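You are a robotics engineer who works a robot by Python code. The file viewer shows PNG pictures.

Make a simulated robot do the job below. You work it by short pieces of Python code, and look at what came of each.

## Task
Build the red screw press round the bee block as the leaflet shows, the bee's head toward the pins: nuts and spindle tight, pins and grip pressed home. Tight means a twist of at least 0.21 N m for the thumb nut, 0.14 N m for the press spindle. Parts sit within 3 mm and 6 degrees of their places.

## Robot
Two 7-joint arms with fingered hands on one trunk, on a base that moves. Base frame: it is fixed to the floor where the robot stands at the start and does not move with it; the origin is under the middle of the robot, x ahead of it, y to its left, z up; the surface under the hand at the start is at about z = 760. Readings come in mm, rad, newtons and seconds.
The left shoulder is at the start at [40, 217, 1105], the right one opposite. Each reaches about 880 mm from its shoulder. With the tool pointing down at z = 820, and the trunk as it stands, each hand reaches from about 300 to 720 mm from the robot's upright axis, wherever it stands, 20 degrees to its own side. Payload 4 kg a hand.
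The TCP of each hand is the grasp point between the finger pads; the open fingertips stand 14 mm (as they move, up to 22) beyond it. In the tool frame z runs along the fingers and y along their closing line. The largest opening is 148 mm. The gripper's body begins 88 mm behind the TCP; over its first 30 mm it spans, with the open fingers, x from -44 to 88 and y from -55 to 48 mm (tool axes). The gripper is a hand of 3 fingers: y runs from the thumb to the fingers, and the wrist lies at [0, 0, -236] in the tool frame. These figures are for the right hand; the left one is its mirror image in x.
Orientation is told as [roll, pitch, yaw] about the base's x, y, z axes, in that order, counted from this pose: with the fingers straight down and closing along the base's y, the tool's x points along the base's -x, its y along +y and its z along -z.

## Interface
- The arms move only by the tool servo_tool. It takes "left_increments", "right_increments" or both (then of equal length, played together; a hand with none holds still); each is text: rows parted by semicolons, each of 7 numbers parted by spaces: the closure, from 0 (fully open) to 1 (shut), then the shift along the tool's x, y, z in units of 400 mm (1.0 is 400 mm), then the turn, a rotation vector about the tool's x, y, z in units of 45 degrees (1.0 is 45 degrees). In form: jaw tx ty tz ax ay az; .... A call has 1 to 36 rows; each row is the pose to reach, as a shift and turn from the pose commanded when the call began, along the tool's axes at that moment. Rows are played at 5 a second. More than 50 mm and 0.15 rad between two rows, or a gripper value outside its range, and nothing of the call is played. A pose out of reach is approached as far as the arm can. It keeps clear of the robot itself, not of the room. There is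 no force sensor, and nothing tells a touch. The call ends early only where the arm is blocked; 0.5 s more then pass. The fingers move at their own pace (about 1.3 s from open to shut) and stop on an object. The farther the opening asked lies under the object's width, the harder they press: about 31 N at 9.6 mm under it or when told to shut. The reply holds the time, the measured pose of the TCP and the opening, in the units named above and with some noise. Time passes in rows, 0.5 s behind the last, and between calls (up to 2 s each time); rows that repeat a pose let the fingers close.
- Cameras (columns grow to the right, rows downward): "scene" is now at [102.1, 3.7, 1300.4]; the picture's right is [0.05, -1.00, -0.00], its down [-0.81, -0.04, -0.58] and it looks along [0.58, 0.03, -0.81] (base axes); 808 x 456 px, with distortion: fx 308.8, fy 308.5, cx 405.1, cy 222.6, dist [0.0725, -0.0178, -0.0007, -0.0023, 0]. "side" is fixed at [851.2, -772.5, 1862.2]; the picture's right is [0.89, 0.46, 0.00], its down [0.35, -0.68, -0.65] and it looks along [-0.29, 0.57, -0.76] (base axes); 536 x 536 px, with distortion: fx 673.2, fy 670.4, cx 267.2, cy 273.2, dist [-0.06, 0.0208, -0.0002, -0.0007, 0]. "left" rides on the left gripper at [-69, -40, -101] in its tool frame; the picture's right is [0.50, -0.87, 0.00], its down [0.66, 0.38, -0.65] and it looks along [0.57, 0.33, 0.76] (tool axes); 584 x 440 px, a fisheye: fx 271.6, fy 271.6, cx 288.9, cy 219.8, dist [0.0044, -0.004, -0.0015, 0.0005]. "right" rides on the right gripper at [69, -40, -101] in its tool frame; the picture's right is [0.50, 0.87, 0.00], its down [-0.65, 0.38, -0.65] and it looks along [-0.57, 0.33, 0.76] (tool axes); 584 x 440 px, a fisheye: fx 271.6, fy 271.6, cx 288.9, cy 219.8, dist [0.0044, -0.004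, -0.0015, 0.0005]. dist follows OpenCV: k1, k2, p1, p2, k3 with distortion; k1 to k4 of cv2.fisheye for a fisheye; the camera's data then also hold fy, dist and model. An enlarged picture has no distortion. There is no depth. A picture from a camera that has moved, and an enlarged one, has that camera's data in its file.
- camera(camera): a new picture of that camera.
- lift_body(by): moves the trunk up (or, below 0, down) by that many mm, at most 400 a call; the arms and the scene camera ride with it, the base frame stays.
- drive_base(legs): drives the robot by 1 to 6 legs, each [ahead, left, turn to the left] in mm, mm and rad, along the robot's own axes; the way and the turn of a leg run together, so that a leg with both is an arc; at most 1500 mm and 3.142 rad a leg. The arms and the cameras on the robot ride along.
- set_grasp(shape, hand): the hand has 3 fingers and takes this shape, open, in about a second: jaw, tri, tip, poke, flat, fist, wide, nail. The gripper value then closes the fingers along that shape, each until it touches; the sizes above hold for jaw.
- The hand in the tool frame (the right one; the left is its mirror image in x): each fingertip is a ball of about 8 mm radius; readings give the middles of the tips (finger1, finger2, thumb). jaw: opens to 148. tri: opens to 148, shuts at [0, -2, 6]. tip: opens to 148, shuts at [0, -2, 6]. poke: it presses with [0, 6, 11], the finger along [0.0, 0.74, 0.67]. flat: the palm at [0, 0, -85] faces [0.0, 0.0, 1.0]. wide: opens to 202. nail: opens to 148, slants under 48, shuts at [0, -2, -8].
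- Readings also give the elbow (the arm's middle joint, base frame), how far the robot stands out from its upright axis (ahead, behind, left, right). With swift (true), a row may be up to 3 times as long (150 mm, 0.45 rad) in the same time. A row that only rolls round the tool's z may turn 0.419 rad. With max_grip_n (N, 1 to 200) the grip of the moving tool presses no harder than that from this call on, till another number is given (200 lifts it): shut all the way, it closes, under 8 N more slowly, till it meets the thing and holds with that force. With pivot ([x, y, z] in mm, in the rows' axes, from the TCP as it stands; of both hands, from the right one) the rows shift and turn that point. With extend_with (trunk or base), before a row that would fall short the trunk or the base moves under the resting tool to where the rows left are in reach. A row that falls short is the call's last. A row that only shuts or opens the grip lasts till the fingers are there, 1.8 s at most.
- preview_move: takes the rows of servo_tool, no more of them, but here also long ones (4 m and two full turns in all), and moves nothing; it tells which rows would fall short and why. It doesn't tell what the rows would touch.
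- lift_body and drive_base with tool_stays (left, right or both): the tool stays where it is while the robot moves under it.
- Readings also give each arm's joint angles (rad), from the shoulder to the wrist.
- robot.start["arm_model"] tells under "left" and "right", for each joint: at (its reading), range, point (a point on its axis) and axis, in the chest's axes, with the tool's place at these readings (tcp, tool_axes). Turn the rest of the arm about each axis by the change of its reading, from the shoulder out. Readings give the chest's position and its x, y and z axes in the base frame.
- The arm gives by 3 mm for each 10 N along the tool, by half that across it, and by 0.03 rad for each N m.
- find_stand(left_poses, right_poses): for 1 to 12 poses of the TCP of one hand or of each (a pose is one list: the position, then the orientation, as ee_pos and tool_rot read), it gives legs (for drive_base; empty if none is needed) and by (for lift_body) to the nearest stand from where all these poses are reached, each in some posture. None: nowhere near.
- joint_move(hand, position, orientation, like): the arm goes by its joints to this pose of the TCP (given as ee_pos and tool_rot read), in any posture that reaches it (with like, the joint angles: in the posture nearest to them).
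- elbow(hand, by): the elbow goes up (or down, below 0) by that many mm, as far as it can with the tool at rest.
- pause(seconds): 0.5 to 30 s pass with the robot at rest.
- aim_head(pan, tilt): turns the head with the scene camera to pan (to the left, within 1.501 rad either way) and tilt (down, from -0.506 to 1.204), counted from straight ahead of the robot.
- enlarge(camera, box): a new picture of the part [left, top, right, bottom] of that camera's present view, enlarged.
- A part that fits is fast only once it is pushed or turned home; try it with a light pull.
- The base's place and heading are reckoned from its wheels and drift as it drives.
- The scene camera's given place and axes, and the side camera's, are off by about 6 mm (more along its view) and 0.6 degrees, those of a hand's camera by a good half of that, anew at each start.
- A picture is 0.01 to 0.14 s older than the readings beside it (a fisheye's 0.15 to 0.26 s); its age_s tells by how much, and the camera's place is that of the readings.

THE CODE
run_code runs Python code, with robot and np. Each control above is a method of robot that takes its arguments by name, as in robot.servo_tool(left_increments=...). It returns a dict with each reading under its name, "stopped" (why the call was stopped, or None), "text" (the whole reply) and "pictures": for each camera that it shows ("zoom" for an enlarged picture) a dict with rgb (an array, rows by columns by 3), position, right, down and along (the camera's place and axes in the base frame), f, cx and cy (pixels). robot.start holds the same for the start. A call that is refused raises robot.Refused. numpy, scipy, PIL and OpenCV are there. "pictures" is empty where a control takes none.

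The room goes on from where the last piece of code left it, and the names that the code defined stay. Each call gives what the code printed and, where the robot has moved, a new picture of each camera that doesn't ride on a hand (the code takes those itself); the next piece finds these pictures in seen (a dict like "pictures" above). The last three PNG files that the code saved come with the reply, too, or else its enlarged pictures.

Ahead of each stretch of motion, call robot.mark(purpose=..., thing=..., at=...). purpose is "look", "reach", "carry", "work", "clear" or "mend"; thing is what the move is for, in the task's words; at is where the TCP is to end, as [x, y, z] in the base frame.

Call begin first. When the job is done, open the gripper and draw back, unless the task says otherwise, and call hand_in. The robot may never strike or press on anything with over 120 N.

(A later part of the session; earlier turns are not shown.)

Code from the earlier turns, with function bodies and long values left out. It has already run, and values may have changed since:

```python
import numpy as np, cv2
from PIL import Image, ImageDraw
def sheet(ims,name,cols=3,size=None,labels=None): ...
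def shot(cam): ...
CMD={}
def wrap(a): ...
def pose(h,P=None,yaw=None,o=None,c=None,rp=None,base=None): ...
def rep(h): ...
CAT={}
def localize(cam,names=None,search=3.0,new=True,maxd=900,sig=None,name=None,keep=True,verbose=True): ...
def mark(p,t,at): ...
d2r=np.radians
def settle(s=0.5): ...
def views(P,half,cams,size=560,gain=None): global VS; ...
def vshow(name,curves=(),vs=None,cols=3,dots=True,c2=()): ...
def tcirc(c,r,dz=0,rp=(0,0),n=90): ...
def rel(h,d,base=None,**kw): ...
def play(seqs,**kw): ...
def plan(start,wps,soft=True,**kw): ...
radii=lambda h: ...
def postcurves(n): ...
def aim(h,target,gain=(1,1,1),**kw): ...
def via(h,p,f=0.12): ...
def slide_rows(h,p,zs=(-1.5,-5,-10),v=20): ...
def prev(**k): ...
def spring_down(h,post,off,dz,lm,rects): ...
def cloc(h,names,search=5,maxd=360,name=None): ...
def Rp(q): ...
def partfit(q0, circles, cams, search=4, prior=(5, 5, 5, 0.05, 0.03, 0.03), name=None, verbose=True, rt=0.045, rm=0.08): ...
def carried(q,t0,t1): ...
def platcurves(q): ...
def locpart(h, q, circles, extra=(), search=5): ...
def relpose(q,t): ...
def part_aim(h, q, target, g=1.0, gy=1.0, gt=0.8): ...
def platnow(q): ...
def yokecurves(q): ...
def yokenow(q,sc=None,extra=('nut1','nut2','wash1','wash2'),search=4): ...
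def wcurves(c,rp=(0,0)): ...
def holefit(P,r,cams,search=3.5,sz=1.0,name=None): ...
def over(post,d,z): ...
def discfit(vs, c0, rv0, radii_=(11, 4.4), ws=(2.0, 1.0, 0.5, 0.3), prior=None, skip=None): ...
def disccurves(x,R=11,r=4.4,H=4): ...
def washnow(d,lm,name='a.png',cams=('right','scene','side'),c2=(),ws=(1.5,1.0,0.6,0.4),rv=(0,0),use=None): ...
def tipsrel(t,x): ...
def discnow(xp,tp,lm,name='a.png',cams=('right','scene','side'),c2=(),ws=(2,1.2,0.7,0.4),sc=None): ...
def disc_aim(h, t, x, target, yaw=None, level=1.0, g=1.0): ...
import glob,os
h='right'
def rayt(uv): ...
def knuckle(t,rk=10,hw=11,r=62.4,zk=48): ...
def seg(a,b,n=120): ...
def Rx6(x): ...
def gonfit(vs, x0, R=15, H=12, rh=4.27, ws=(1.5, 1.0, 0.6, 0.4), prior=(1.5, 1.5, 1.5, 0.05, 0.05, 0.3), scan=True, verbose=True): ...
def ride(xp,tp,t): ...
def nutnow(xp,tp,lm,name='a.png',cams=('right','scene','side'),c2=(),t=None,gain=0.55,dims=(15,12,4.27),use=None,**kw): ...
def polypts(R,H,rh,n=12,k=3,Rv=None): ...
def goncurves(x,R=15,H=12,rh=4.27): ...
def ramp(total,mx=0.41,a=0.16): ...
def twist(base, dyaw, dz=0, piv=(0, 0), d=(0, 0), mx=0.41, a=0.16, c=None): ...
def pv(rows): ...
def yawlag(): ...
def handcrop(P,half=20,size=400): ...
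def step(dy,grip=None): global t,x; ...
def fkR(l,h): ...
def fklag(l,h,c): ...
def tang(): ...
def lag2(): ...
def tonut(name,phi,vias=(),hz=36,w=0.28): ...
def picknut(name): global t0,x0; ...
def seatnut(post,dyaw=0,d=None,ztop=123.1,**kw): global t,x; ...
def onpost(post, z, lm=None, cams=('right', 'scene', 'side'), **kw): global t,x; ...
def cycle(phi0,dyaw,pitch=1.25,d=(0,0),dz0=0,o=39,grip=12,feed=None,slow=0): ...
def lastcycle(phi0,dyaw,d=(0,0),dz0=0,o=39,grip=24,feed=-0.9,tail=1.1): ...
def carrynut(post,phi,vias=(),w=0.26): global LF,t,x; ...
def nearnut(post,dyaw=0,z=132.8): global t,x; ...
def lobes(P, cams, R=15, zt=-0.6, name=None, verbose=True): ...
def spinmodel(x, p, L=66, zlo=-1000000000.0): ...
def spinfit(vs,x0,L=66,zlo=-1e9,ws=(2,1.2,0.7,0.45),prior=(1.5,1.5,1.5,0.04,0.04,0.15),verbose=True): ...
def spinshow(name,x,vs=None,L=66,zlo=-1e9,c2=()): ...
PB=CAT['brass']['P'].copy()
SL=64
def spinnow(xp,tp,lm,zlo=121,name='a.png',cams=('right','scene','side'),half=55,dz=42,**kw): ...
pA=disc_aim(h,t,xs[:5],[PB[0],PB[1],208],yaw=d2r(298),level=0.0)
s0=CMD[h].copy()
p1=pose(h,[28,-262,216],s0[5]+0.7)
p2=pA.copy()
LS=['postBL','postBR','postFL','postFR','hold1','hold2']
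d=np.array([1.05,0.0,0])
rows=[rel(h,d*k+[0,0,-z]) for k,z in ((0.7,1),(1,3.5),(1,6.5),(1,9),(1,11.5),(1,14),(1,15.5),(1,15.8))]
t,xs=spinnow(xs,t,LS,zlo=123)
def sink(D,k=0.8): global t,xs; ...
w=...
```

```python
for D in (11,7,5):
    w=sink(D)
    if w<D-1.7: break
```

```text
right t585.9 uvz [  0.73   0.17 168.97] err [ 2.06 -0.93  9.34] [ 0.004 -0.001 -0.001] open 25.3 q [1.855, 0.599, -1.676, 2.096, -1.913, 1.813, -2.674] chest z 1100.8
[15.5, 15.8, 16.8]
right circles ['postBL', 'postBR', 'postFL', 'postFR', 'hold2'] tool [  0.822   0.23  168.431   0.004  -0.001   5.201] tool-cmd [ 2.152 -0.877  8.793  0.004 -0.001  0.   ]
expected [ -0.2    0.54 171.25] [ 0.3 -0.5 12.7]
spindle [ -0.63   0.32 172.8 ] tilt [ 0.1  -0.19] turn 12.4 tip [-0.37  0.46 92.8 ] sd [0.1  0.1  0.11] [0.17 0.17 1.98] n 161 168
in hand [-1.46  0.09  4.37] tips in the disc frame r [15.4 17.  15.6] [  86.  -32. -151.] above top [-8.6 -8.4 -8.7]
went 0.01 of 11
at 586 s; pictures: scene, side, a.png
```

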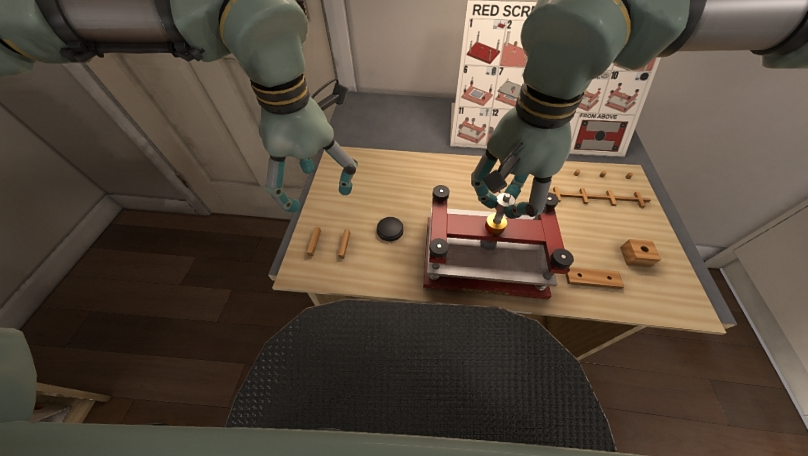

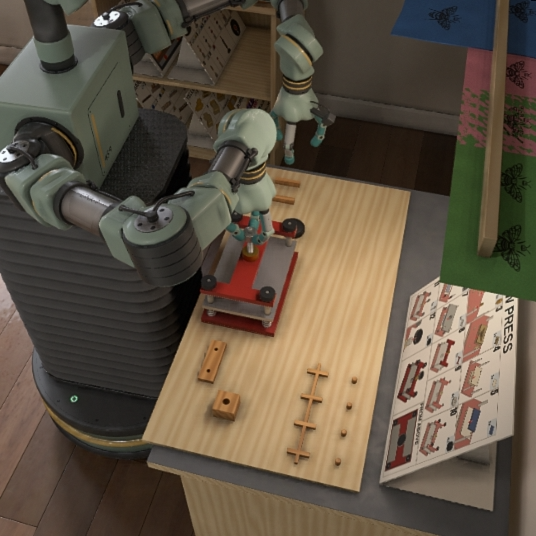

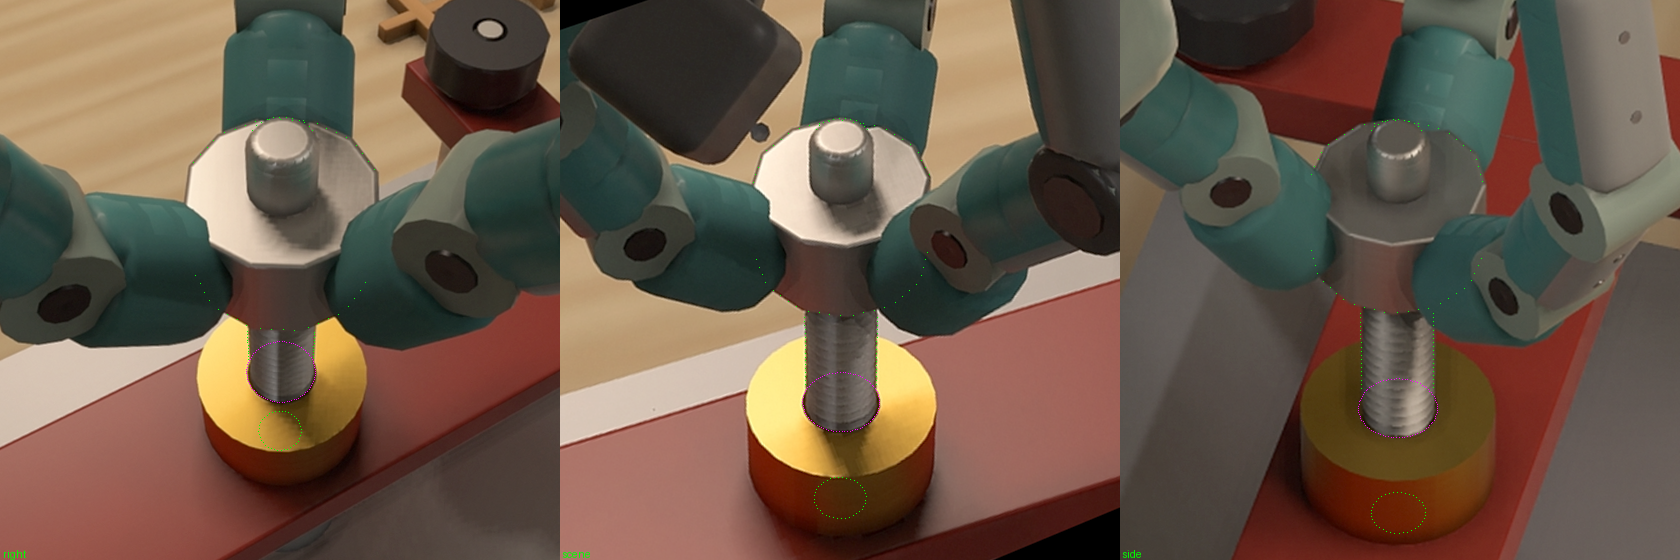

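```python
p1=rel(h,[0,0,3.5]); p2=rel(h,[0,0,6.8]); p3=rel(h,[-0.1,0,8.0])
rows=[p1,p2,p3]+twist(p3,-5.5,-1.6,(-1.0,0.2),a=0.18); prev(right=rows)
mark('work','press spindle',rows[-1]); play({h:rows}); rep(h); print(radii(h),lag2(),tang())
def onspin(z,name='a.png',**kw):
    global t,xs
    localize('scene',LS,verbose=False); t=cloc(h,LS[:4],maxd=420)
    vs=views([PB[0],PB[1],(z+119)/2],45,['right','scene','side'],size=560,gain=0.8); best=None
    xs=spinfit(vs,np.r_[PB[:2],z,0,0,(xs[5]+kw.get('dy',0))%(np.pi/6)],L=SL,zlo=123,prior=(0.4,0.4,3,0.005,0.005,0.3),ws=(2.5,1.5,1,0.6,0.4)); spinshow(name,xs,L=SL,zlo=123,c2=[tcirc(PB,6.45)]); tipsrel(t,xs[:5])
onspin(171.2,dy=-5.5)
```

```text
rows {'right': 18} ok
right t590.1 uvz [  0.21   0.6  166.77] err [ 1.79 -1.27  0.74] [-0.004   0.004  -0.0032] open 24.1 q [1.489, 0.548, -1.18, 2.1, -2.405, 2.456, 2.524] chest z 1095.1
[15.5, 15.3, 16.8] (-0.0019, -0.0032) [-0.8  1.5  0.4]
right circles ['postBL', 'postFL', 'postFR'] tool [  0.402   1.438 166.122  -0.003   0.003  -0.292] tool-cmd [ 1.982 -0.434  0.084 -0.003  0.003  0.007]
spindle [ -0.51   0.49 168.66] tilt [-0.13 -0.04] turn 28.8 tip [-0.46  0.31 88.66] sd [0.09 0.09 0.1 ] [0.15 0.16 2.  ] n 117 135
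in hand [-0.91 -0.95  2.54] tips in the disc frame r [15.5 16.3 15.6] [ 132.   11. -106.] above top [-6.7 -8.6 -6.8]
at 590 s; pictures: scene, side, a.png
```

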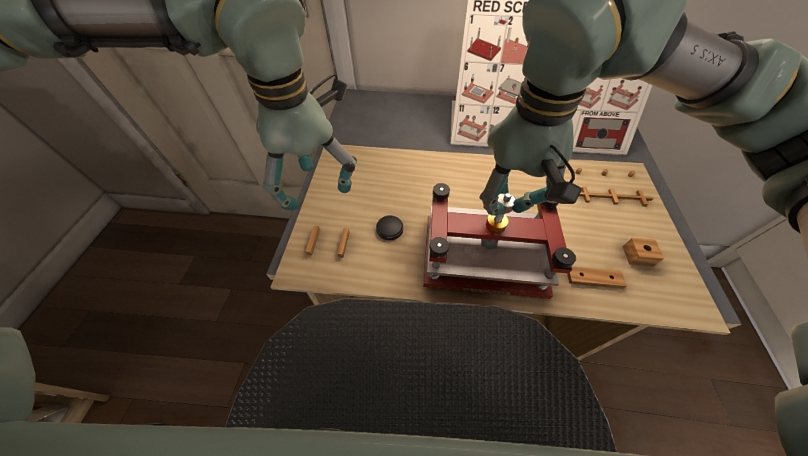

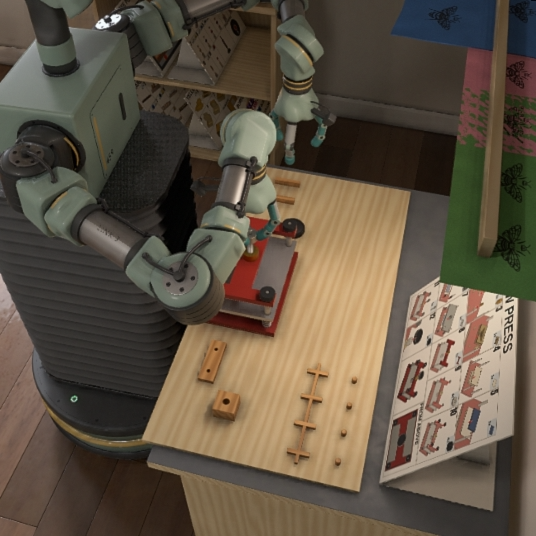

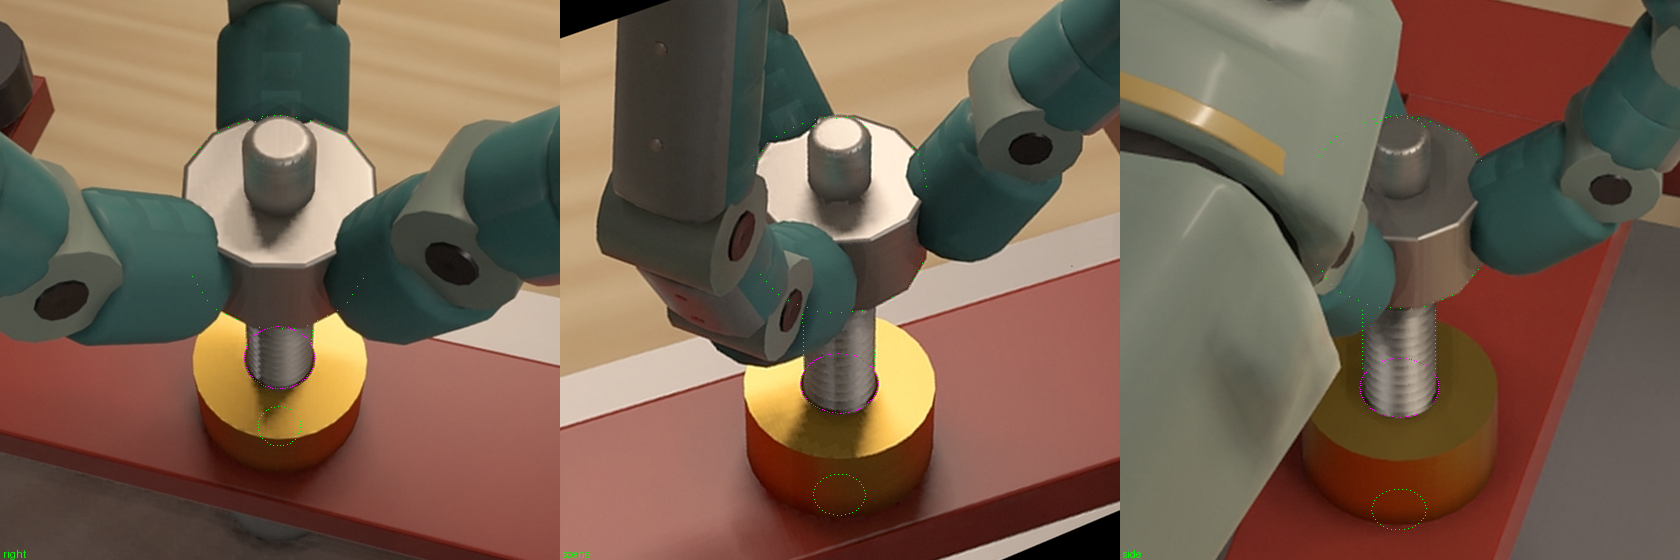

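```python
z0=xs[2]; rows=[rel(h,[0,0,-1.2]),rel(h,[0,0,-2.6]),rel(h,[0,0,-3.5])]
mark('work','press spindle',rows[-1]); play({h:rows}); rep(h); print(radii(h))
onspin(z0-1.5); print('went',z0-xs[2])
```

```text
right t590.9 uvz [  0.24   0.7  166.37] err [ 1.82 -1.17  3.84] [-0.003   0.     -0.0022] open 24.2 q [1.487, 0.548, -1.182, 2.1, -2.407, 2.454, 2.522] chest z 1095.3
[15.5, 16.4, 16.8]
right circles ['postBL', 'postFL', 'postFR'] tool [  0.463   1.414 165.682   0.      0.002  -0.299] tool-cmd [ 2.043 -0.457  3.144  0.     0.002  0.   ]
spindle [ -0.45   0.46 168.61] tilt [-0.16 -0.05] turn 27.7 tip [-0.39  0.24 88.61] sd [0.09 0.09 0.1 ] [0.16 0.16 1.88] n 116 136
in hand [-0.91 -0.95  2.93] tips in the disc frame r [15.6 17.5 15.6] [ 131.   11. -106.] above top [-7.1 -7.7 -7.3]
went 0.04671430093159756
at 591 s; pictures: scene, side, a.png
```

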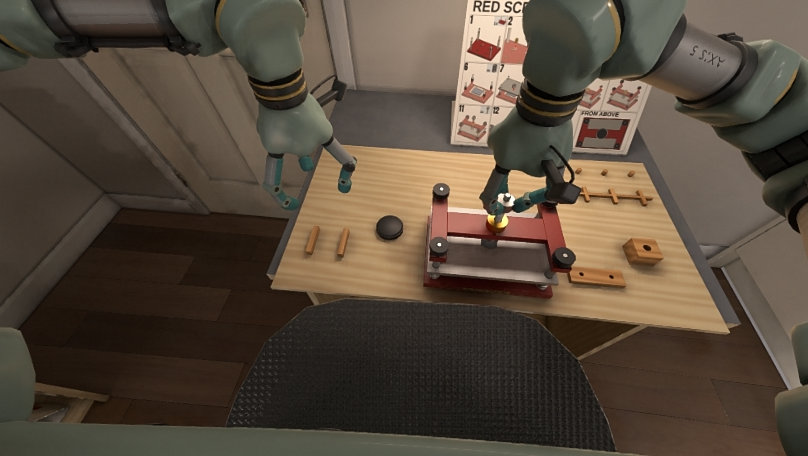

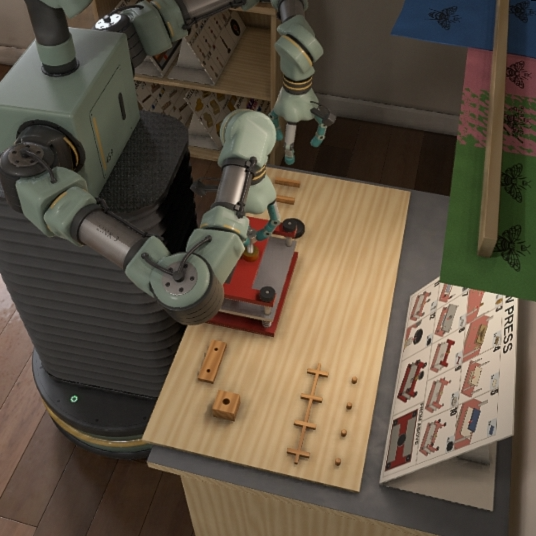

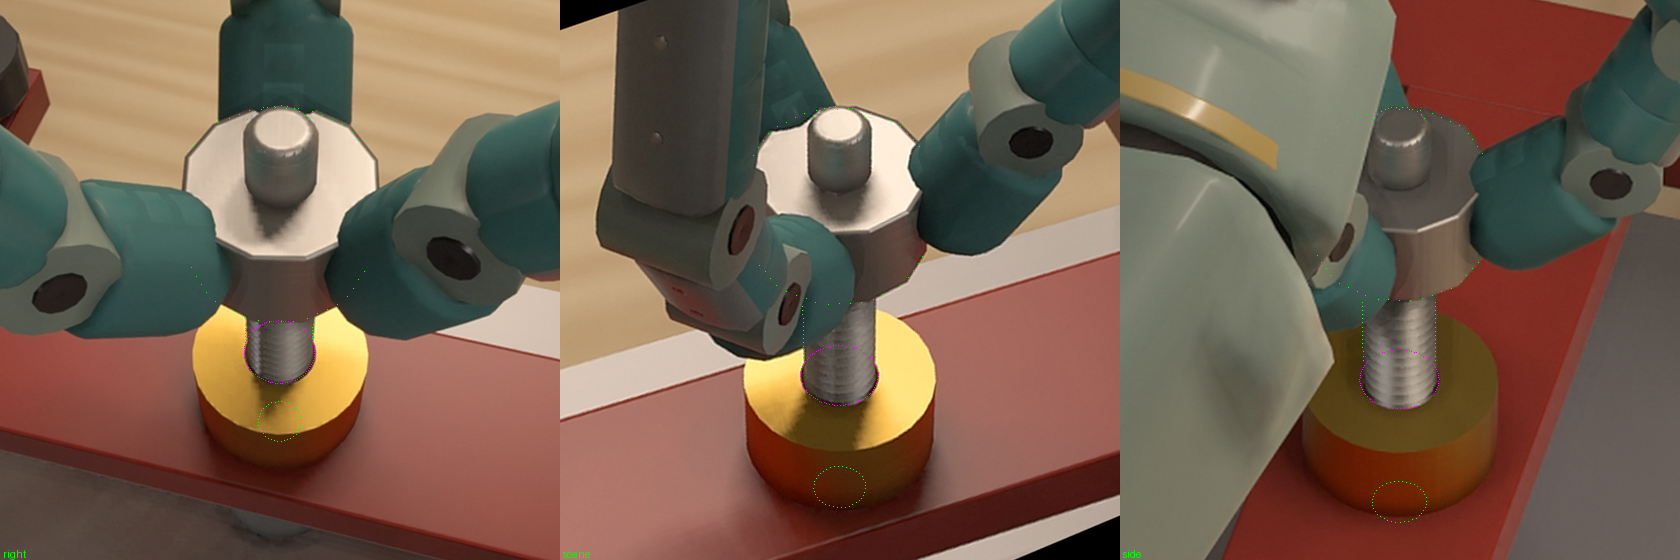

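```python
mark('work','press spindle',CMD[h]+[0,0,-5,0,0,0,0])
def scycle(phi0,dyaw,pitch=4.75,d=(0,0),dz0=0,o=37,grip=10,pre=0):
    p0=rel(h,[0,0,pre]); po=pose(h,o=o,base=p0); back=twist(po,phi0-po[5],dz0,d=d,a=0.21); pc=pose(h,c=1,base=back[-1])
    rows=([p0] if pre else [])+[po]+back+[pc]+twist(pc,dyaw,pitch*dyaw/2/np.pi,a=0.18)
    play({h:rows},max_grip_n=grip); rep(h); print(radii(h),'lag',lag2(),'aside',tang())
z0=xs[2]
scycle(d2r(298),-5.5,d=(-0.9,-0.9),pre=3.1,dz0=0.2)
onspin(z0-4.16,dy=-5.5); print('went',z0-xs[2])
```

```text
right t600.0 uvz [  0.08   0.02 160.77] err [ 2.56 -0.95 -0.91] [ 0.001   0.001  -0.0042] open 24.8 q [1.475, 0.557, -1.192, 2.11, -2.403, 2.424, 2.543] chest z 1098.5
[19.3, 20.7, 18.9] lag (-0.003, -0.0042) aside [-0.3 -0.5 -0.1]
right circles ['postBL', 'postFL', 'postFR'] tool [  0.077   0.889 160.836   0.001  -0.001  -0.266] tool-cmd [ 2.557 -0.083 -0.844  0.001 -0.001  0.033]
spindle [ -0.47   0.51 164.75] tilt [-0.15  0.09] turn 15.1 tip [-0.59  0.3  84.75] sd [0.07 0.08 0.09] [0.16 0.17 1.58] n 129 155
in hand [-0.55 -0.38  3.92] tips in the disc frame r [19.1 21.4 18.4] [ 133.   17. -104.] above top [-9.  -9.6 -9.8]
went 3.859830973176969
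at 600 s; pictures: scene, side, a.png
```

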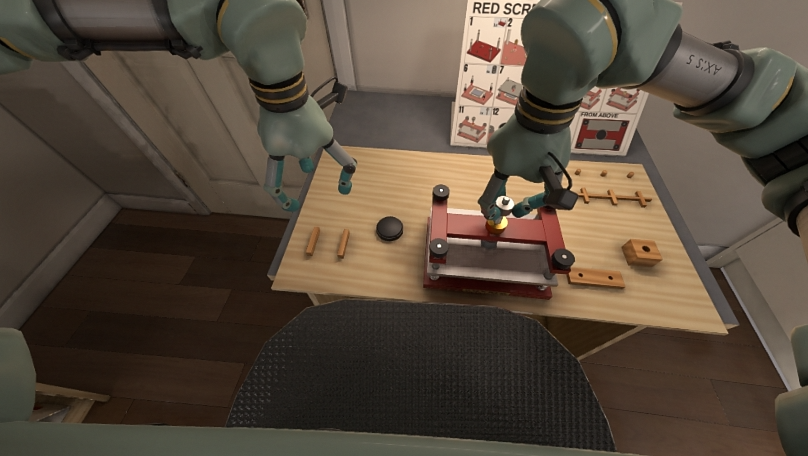

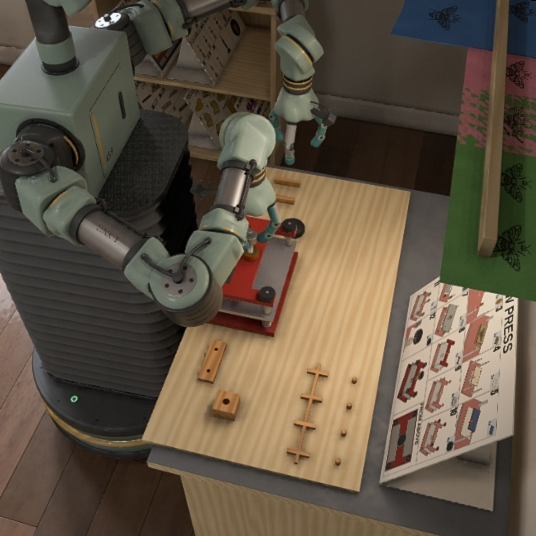

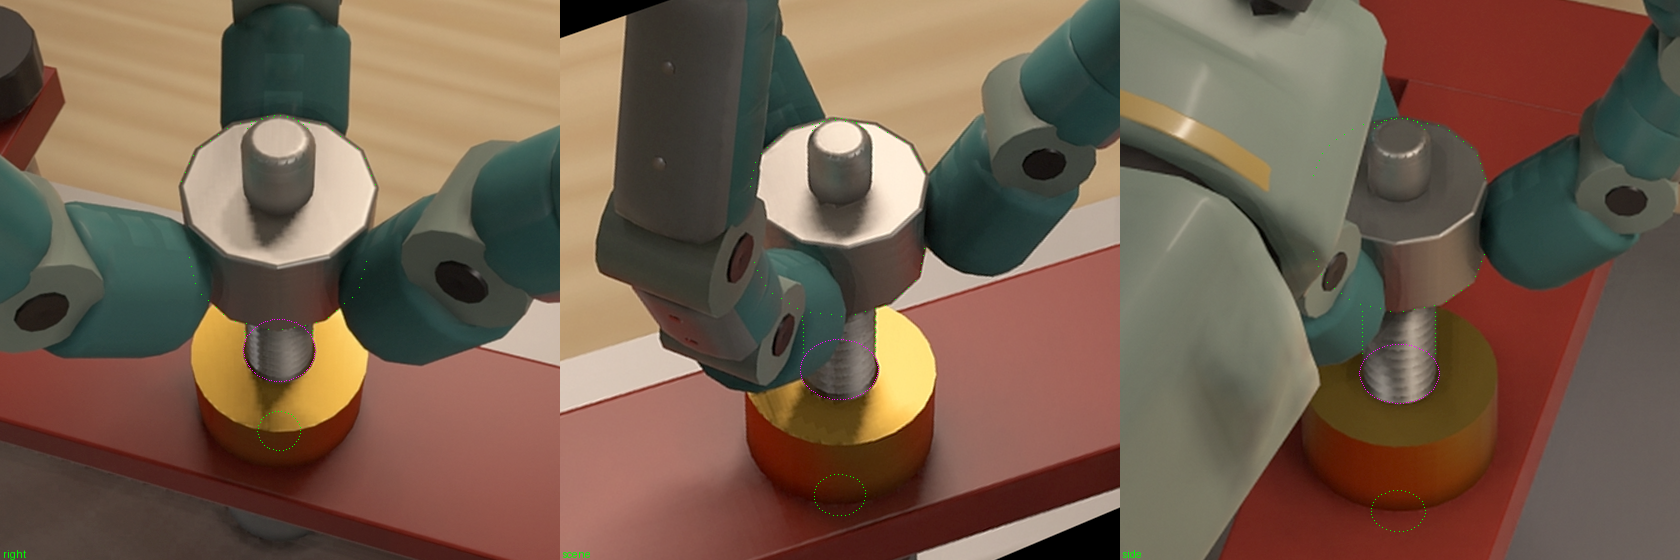

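```python
z0=xs[2]; mark('work','press spindle',CMD[h]+[0,0,-10.5,0,0,0,0])
scycle(d2r(298),-5.5,pitch=4.45,d=(-0.3,-0.2),dz0=1.2)
scycle(d2r(298),-5.5,pitch=4.45)
scycle(d2r(298),-5.5,pitch=4.45)
onspin(z0-11.7,dy=-16.5); print('went',z0-xs[2])
views([0,0,74],40,['right','scene','side'],size=520,gain=0.7); vshow('b.png',[tcirc([PB[0],PB[1],74],7),tcirc([PB[0],PB[1],74],14),tcirc([PB[0],PB[1],xs[2]-80],4.5)])
```

```text
right t609.0 uvz [  0.42  -0.27 158.27] err [ 3.2  -1.04 -0.71] [-0.001   0.003   0.0028] open 23.6 q [1.484, 0.562, -1.215, 2.112, -2.381, 2.391, 2.562] chest z 1099.1
[19.3, 20.1, 17.6] lag (-0.0001, 0.0028) aside [-0.3  0.3  0.3]
right t617.5 uvz [ -1.69  -0.49 154.97] err [ 1.09 -1.26 -0.12] [ 0.001  -0.002  -0.0022] open 23.5 q [1.475, 0.564, -1.215, 2.121, -2.388, 2.389, 2.567] chest z 1098.8
[18.9, 20.5, 17.6] lag (0.0005, -0.0022) aside [1.2 0.6 0.3]
right t626.1 uvz [ -0.97  -0.05 149.57] err [ 1.82 -0.82 -1.62] [-0.001   0.001   0.0018] open 21.6 q [1.473, 0.565, -1.227, 2.119, -2.384, 2.372, 2.574] chest z 1098.2
[19.3, 20.2, 19.0] lag (0.0013, 0.0018) aside [-0.2  0.  -0.2]
right circles ['postBL', 'postFL', 'postFR'] tool [ -0.365   0.175 150.588  -0.     -0.001  -0.294] tool-cmd [ 2.415 -0.596 -0.607 -0.    -0.001  0.005]
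spindle [ -0.48   0.46 152.92] tilt [0.06 0.02] turn 0.2 tip [-0.51  0.54 72.92] sd [0.08 0.09 0.09] [0.26 0.25 1.67] n 93 119
in hand [-0.11  0.28  2.33] tips in the disc frame r [19.  20.3 19.3] [ 134.   12. -106.] above top [-8.7 -8.5 -7.9]
went 11.832425827742327
at 626 s; pictures: scene, side, a.png, b.png
```

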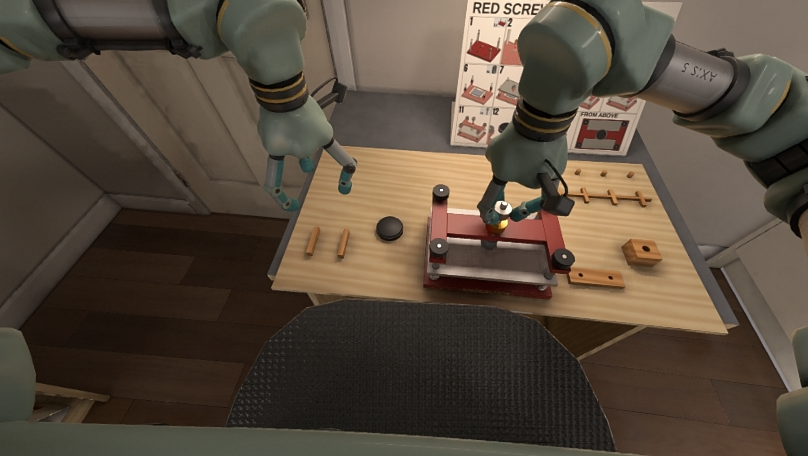

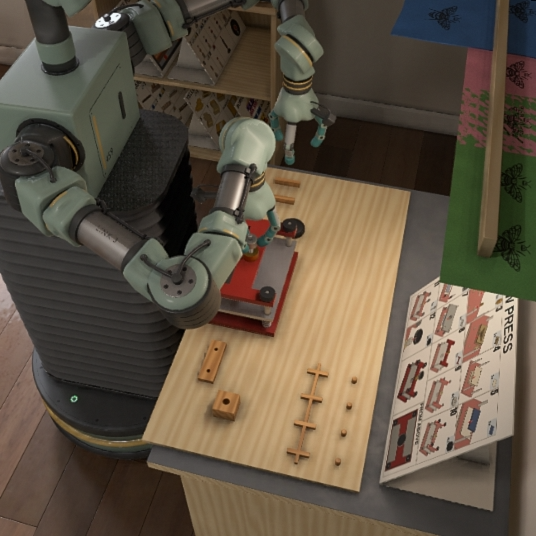

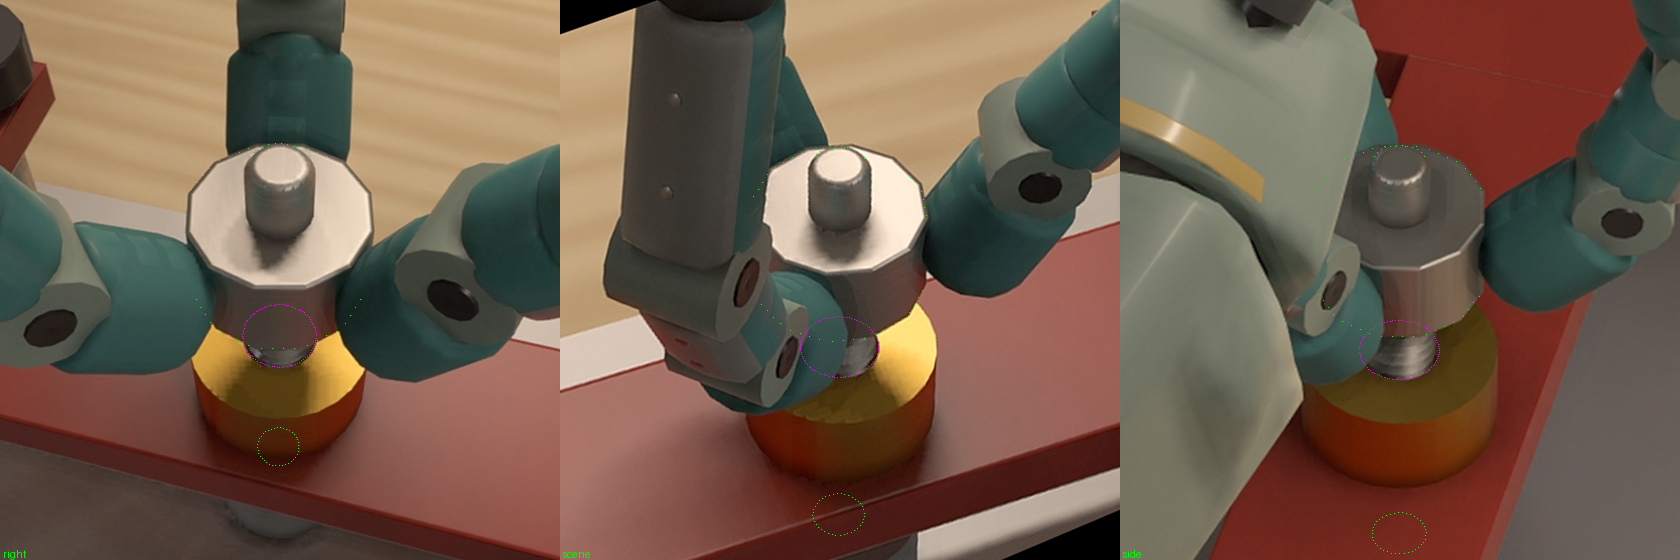

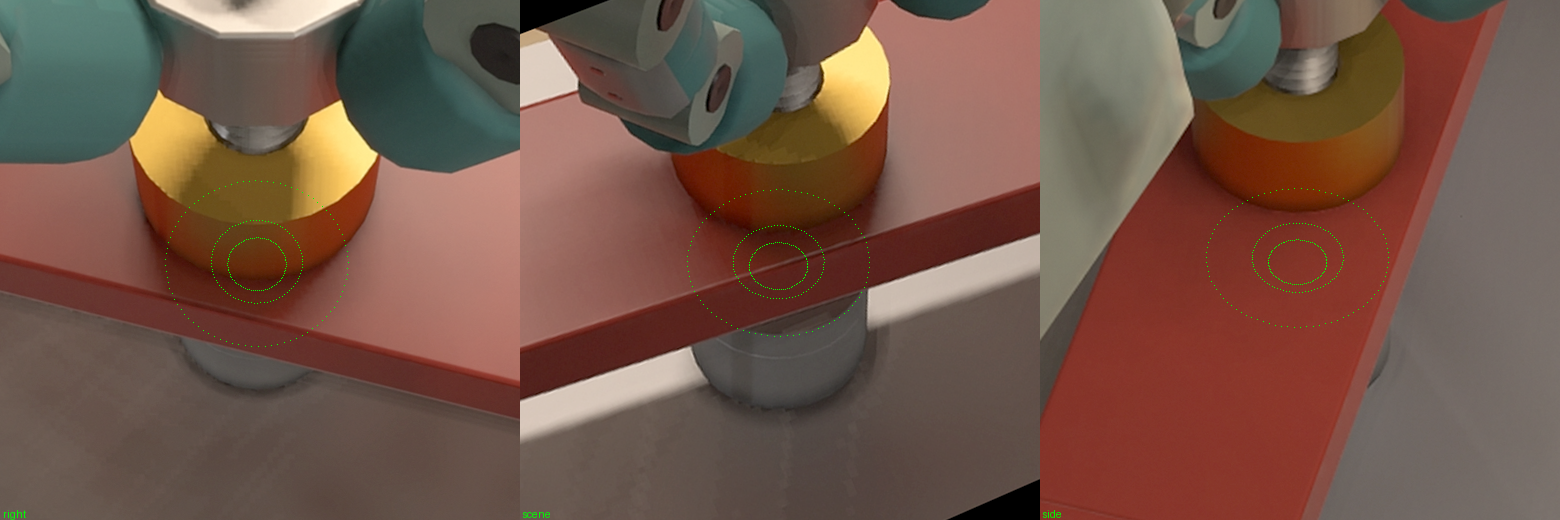

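```python
z0=xs[2]; mark('work','press spindle',CMD[h]+[0,0,-4,0,0,0,0])
scycle(d2r(301),-5.72,pitch=4.5,dz0=0.2)
onspin(z0-4.1,dy=-5.72); print('went',z0-xs[2])
```

```text
right t635.0 uvz [ -3.32   3.49 148.17] err [-0.54  2.71  0.88] [-0.006   0.006   0.0105] open 22.5 q [1.454, 0.557, -1.21, 2.117, -2.403, 2.398, 2.721] chest z 1095.8
[15.5, 17.7, 19.9] lag (0.0083, 0.0105) aside [  2.4 -13.3   0.7]
right circles ['postFL', 'postFR'] tool [ -2.792   4.221 146.683  -0.006   0.003  -0.428] tool-cmd [-0.011  3.45  -0.615 -0.006  0.003  0.039]
spindle [ -0.53   0.52 150.  ] tilt [-0.01 -0.04] turn 12.2 tip [-0.47  0.5  70.  ] sd [0.09 0.09 0.1 ] [0.27 0.25 1.76] n 83 100
in hand [ 2.27 -3.7   3.31] tips in the disc frame r [19.8 19.8 18. ] [ 118.   66. -128.] above top [-6.9 -6.5 -9.2]
went 2.924428183351637
at 635 s; pictures: scene, side, a.png
```

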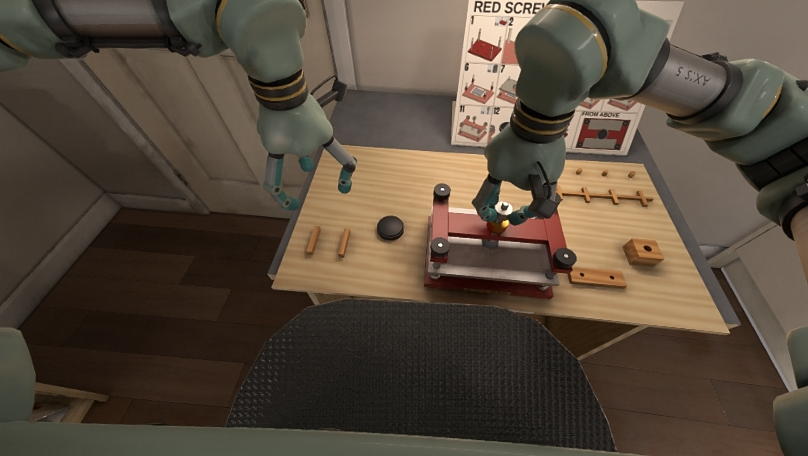

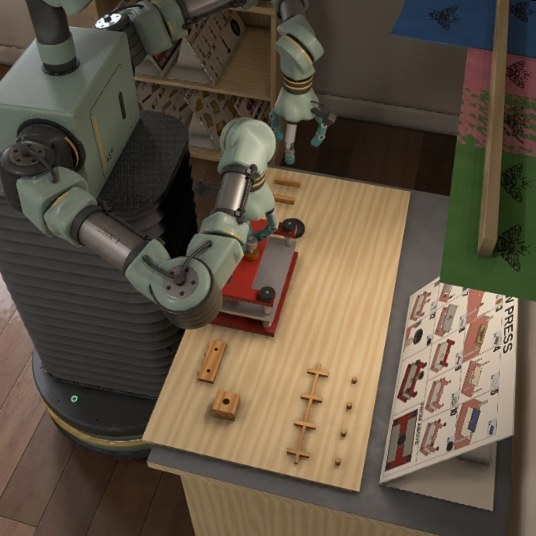

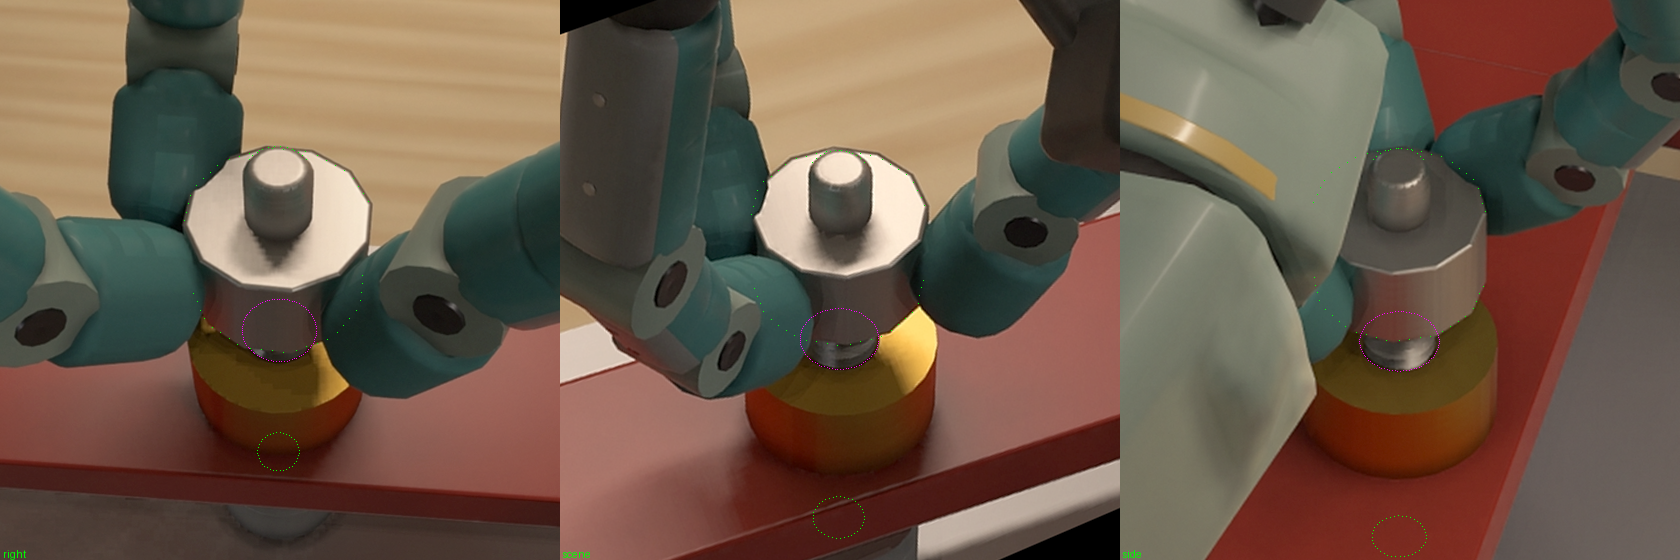

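```python
po=pose(h,o=42); mark('clear','press spindle',po); play({h:[po]}); rep(h); print('lag',lag2())
onspin(150.0,name='c.png')
F=shot('side'); Image.fromarray(F.rgb[270:520,370:536]).resize((830,1250),Image.LANCZOS).save('b.png')
r=robot.enlarge(camera='scene',box=[486,114,526,150]); Image.fromarray(r['pictures']['zoom']['rgb']).save('a.png'); print(r['pictures']['zoom']['rgb'].shape)
```

```text
right t636.5 uvz [ -1.6   -0.1  147.67] err [ 1.19 -0.87  0.38] [-0.002   0.007   0.0015] open 41.1 q [1.457, 0.562, -1.208, 2.117, -2.405, 2.398, 2.721] chest z 1096.2
lag (0.0021, 0.0015)
right circles ['postBL', 'postFL', 'postFR'] tool [ -0.835  -0.208 147.323  -0.      0.005  -0.462] tool-cmd [ 1.945 -0.979  0.025 -0.     0.005  0.005]
spindle [ -0.55   0.4  150.17] tilt [-0.04  0.09] turn 13.1 tip [-0.68  0.34 70.17] sd [0.08 0.07 0.09] [0.25 0.25 1.47] n 122 158
in hand [0.28 0.6  2.85] tips in the disc frame r [27.8 29.1 30.2] [ 126.    4. -118.] above top [-8.6 -8.4 -8.9]
(455, 808, 3)
at 637 s; pictures: scene, side, c.png, b.png, a.png
```

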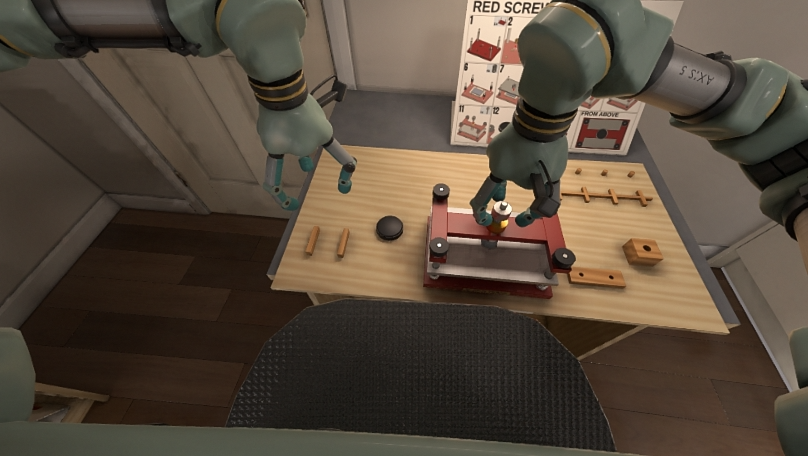

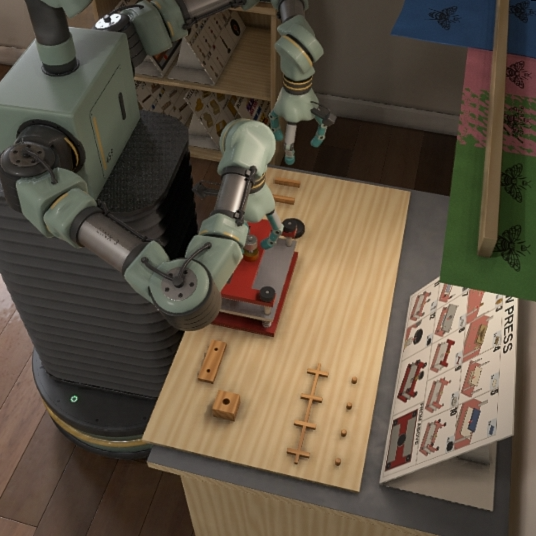

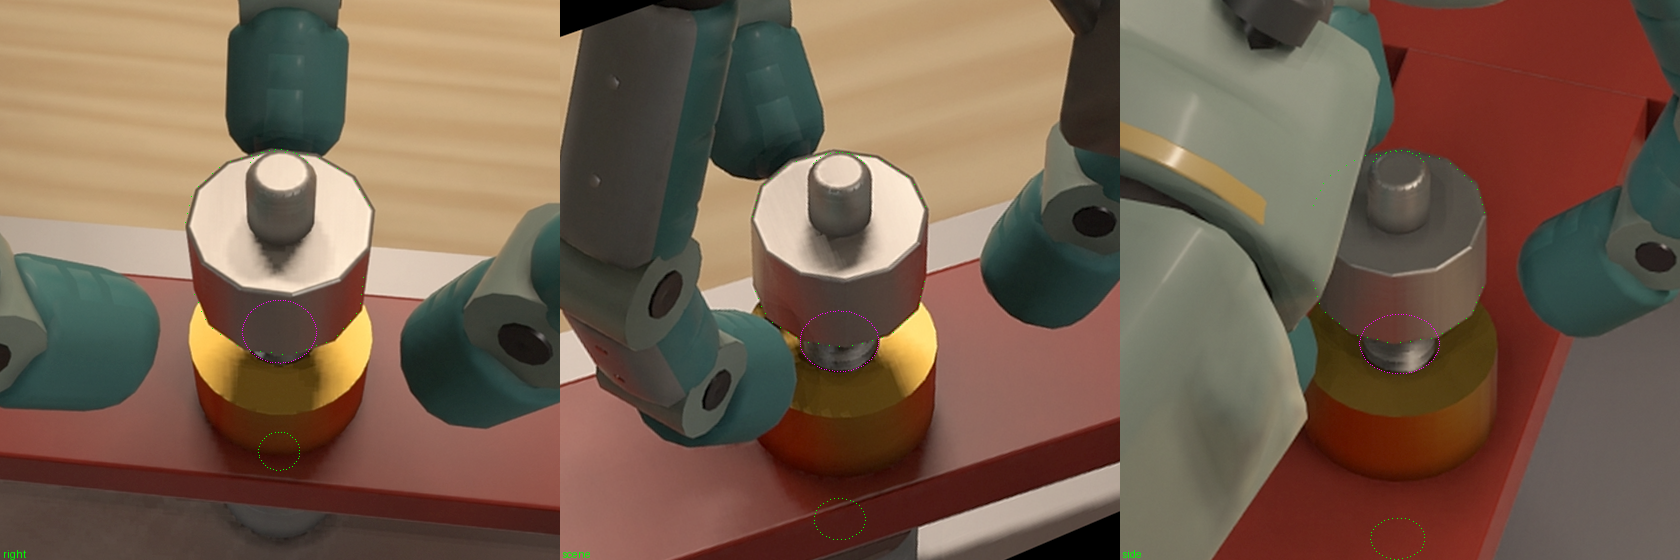

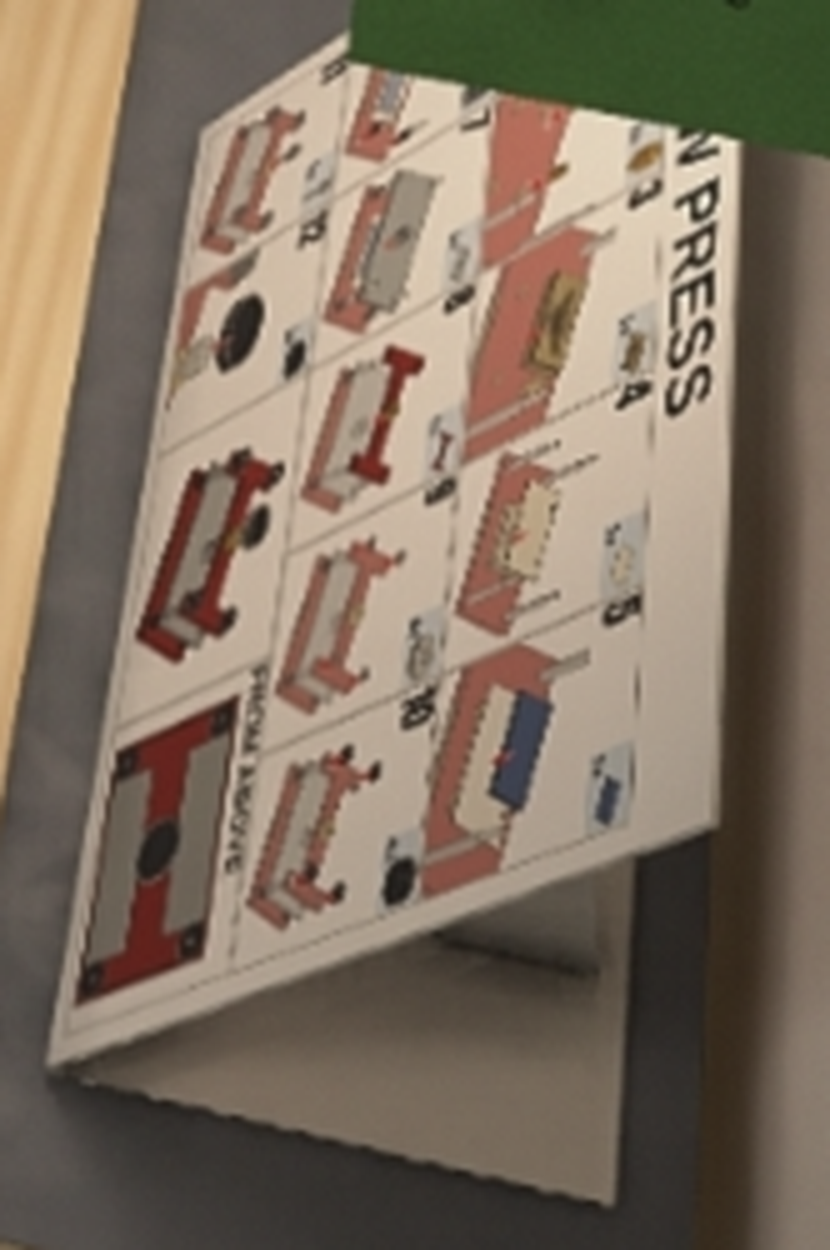

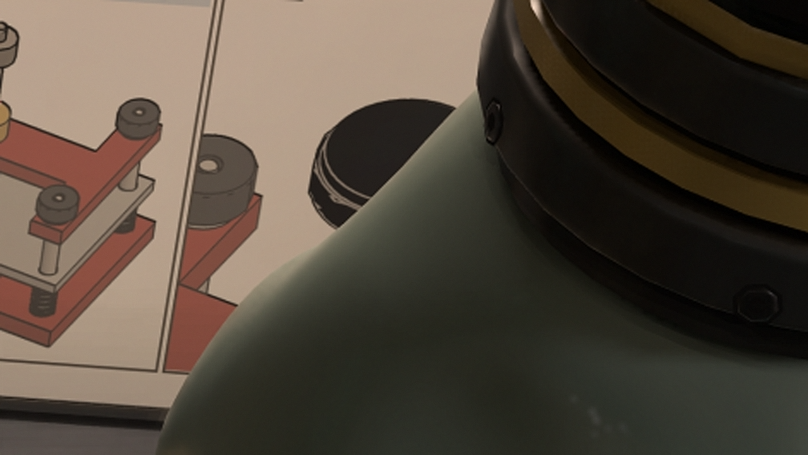

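```python
r=robot.enlarge(camera='side',box=[398,322,432,356]); im=Image.fromarray(r['pictures']['zoom']['rgb']); im.rotate(98,Image.BICUBIC,expand=True).resize((1000,1000),Image.LANCZOS).save('a.png')
zs=sorted(glob.glob('/workdir/runs/start0/**/*_zoom.png',recursive=True),key=lambda f:int(os.path.basename(f).split('_')[0])); print(len(zs),zs[-1:] )
cand=[]
for f in zs:
    n=int(os.path.basename(f).split('_')[0])
    if 5165<n<5215:
        a=np.array(Image.open(f).convert('RGB')); 
        if a.shape[1]==808: cand.append((f,a))
print(len(cand))
if cand: sheet([Image.fromarray(a).resize((202,114)) for f,a in cand],'b.png',6,None,[os.path.basename(f) for f,a in cand])
```

```text
4500 ['/workdir/runs/start0/pics/5461_zoom.png']
23
at 637 s; pictures: a.png, b.png
```

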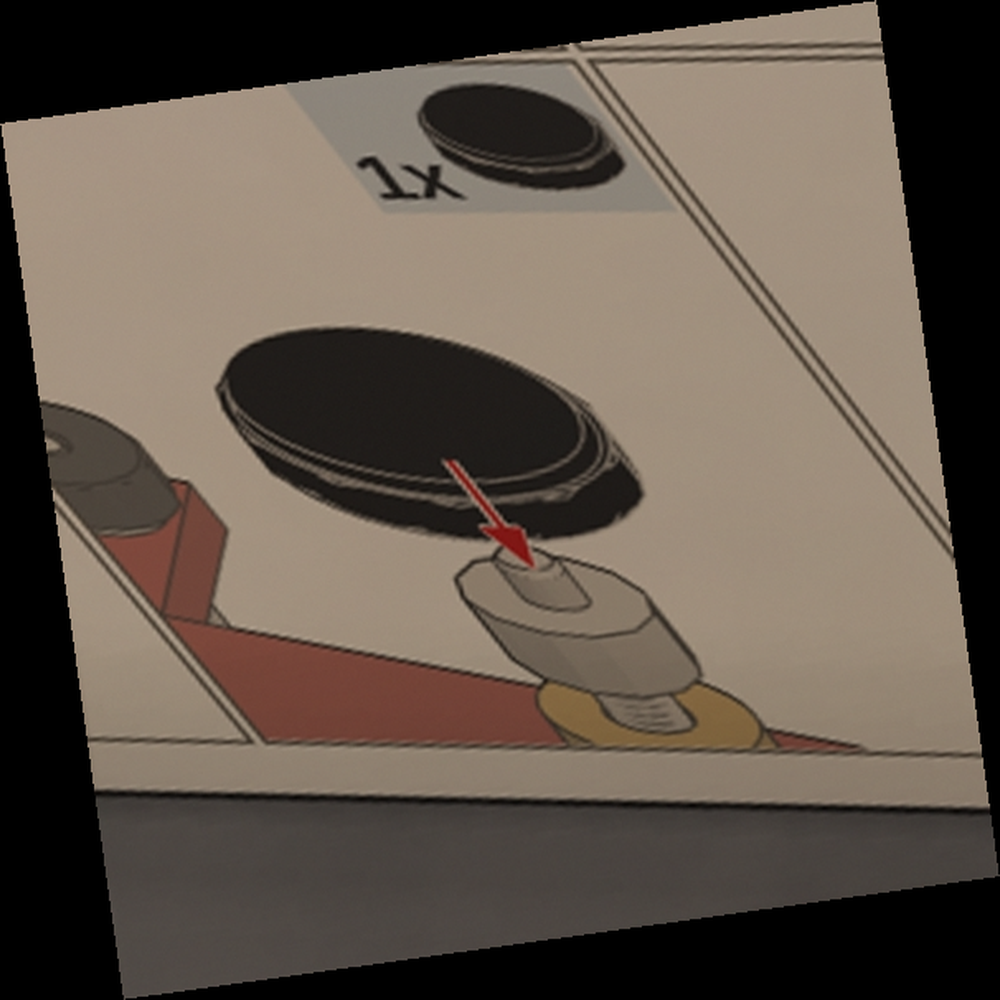

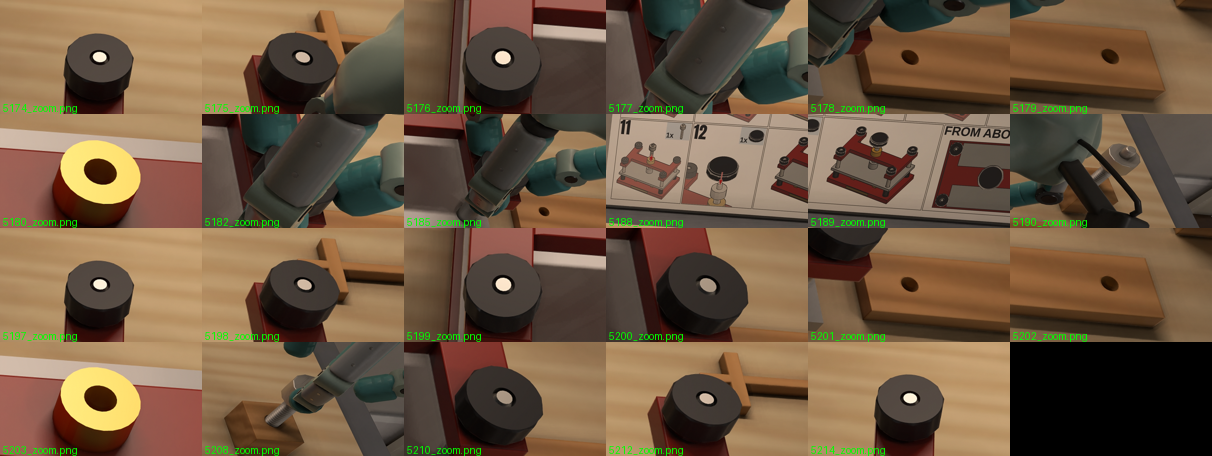

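```python
mark('work','press spindle',CMD[h])
back=twist(CMD[h],0.42,0.3,d=(0.3,0.5),a=0.15); pc=pose(h,c=1,base=back[-1]); rows=back+[pc]+twist(pc,-0.27,-0.1,mx=0.08,a=0.06); rows.append(rows[-1].copy())
a0=xs[5]; play({h:rows},max_grip_n=24); rep(h); print(radii(h),'lag',lag2(),'aside',tang())
onspin(150.1); print('turned',np.degrees(wrap((xs[5]-a0)*12)/12).round(1))
```

```text
right t639.7 uvz [  0.27  -0.03 146.47] err [ 2.75 -1.3  -1.02] [-0.003  -0.001   0.0085] open 24.4 q [1.477, 0.567, -1.239, 2.121, -2.374, 2.354, 2.597] chest z 1096.5
[17.4, 19.5, 18.5] lag (0.0087, 0.0085) aside [-3.4 -4.6  0.1]
right circles ['postBL', 'postFL', 'postFR'] tool [  0.285   0.703 146.141  -0.     -0.     -0.307] tool-cmd [ 2.766 -0.568 -1.357 -0.    -0.     0.01 ]
spindle [ -0.6    0.51 150.12] tilt [0.02 0.04] turn 13.3 tip [-0.65  0.53 70.12] sd [0.08 0.08 0.1 ] [0.26 0.25 1.69] n 80 107
in hand [-0.89 -0.19  3.98] tips in the disc frame r [16.8 20.3 18.1] [ 141.   25. -105.] above top [-9.  -9.4 -9.8]
turned 0.2
at 640 s; pictures: scene, side, a.png
```

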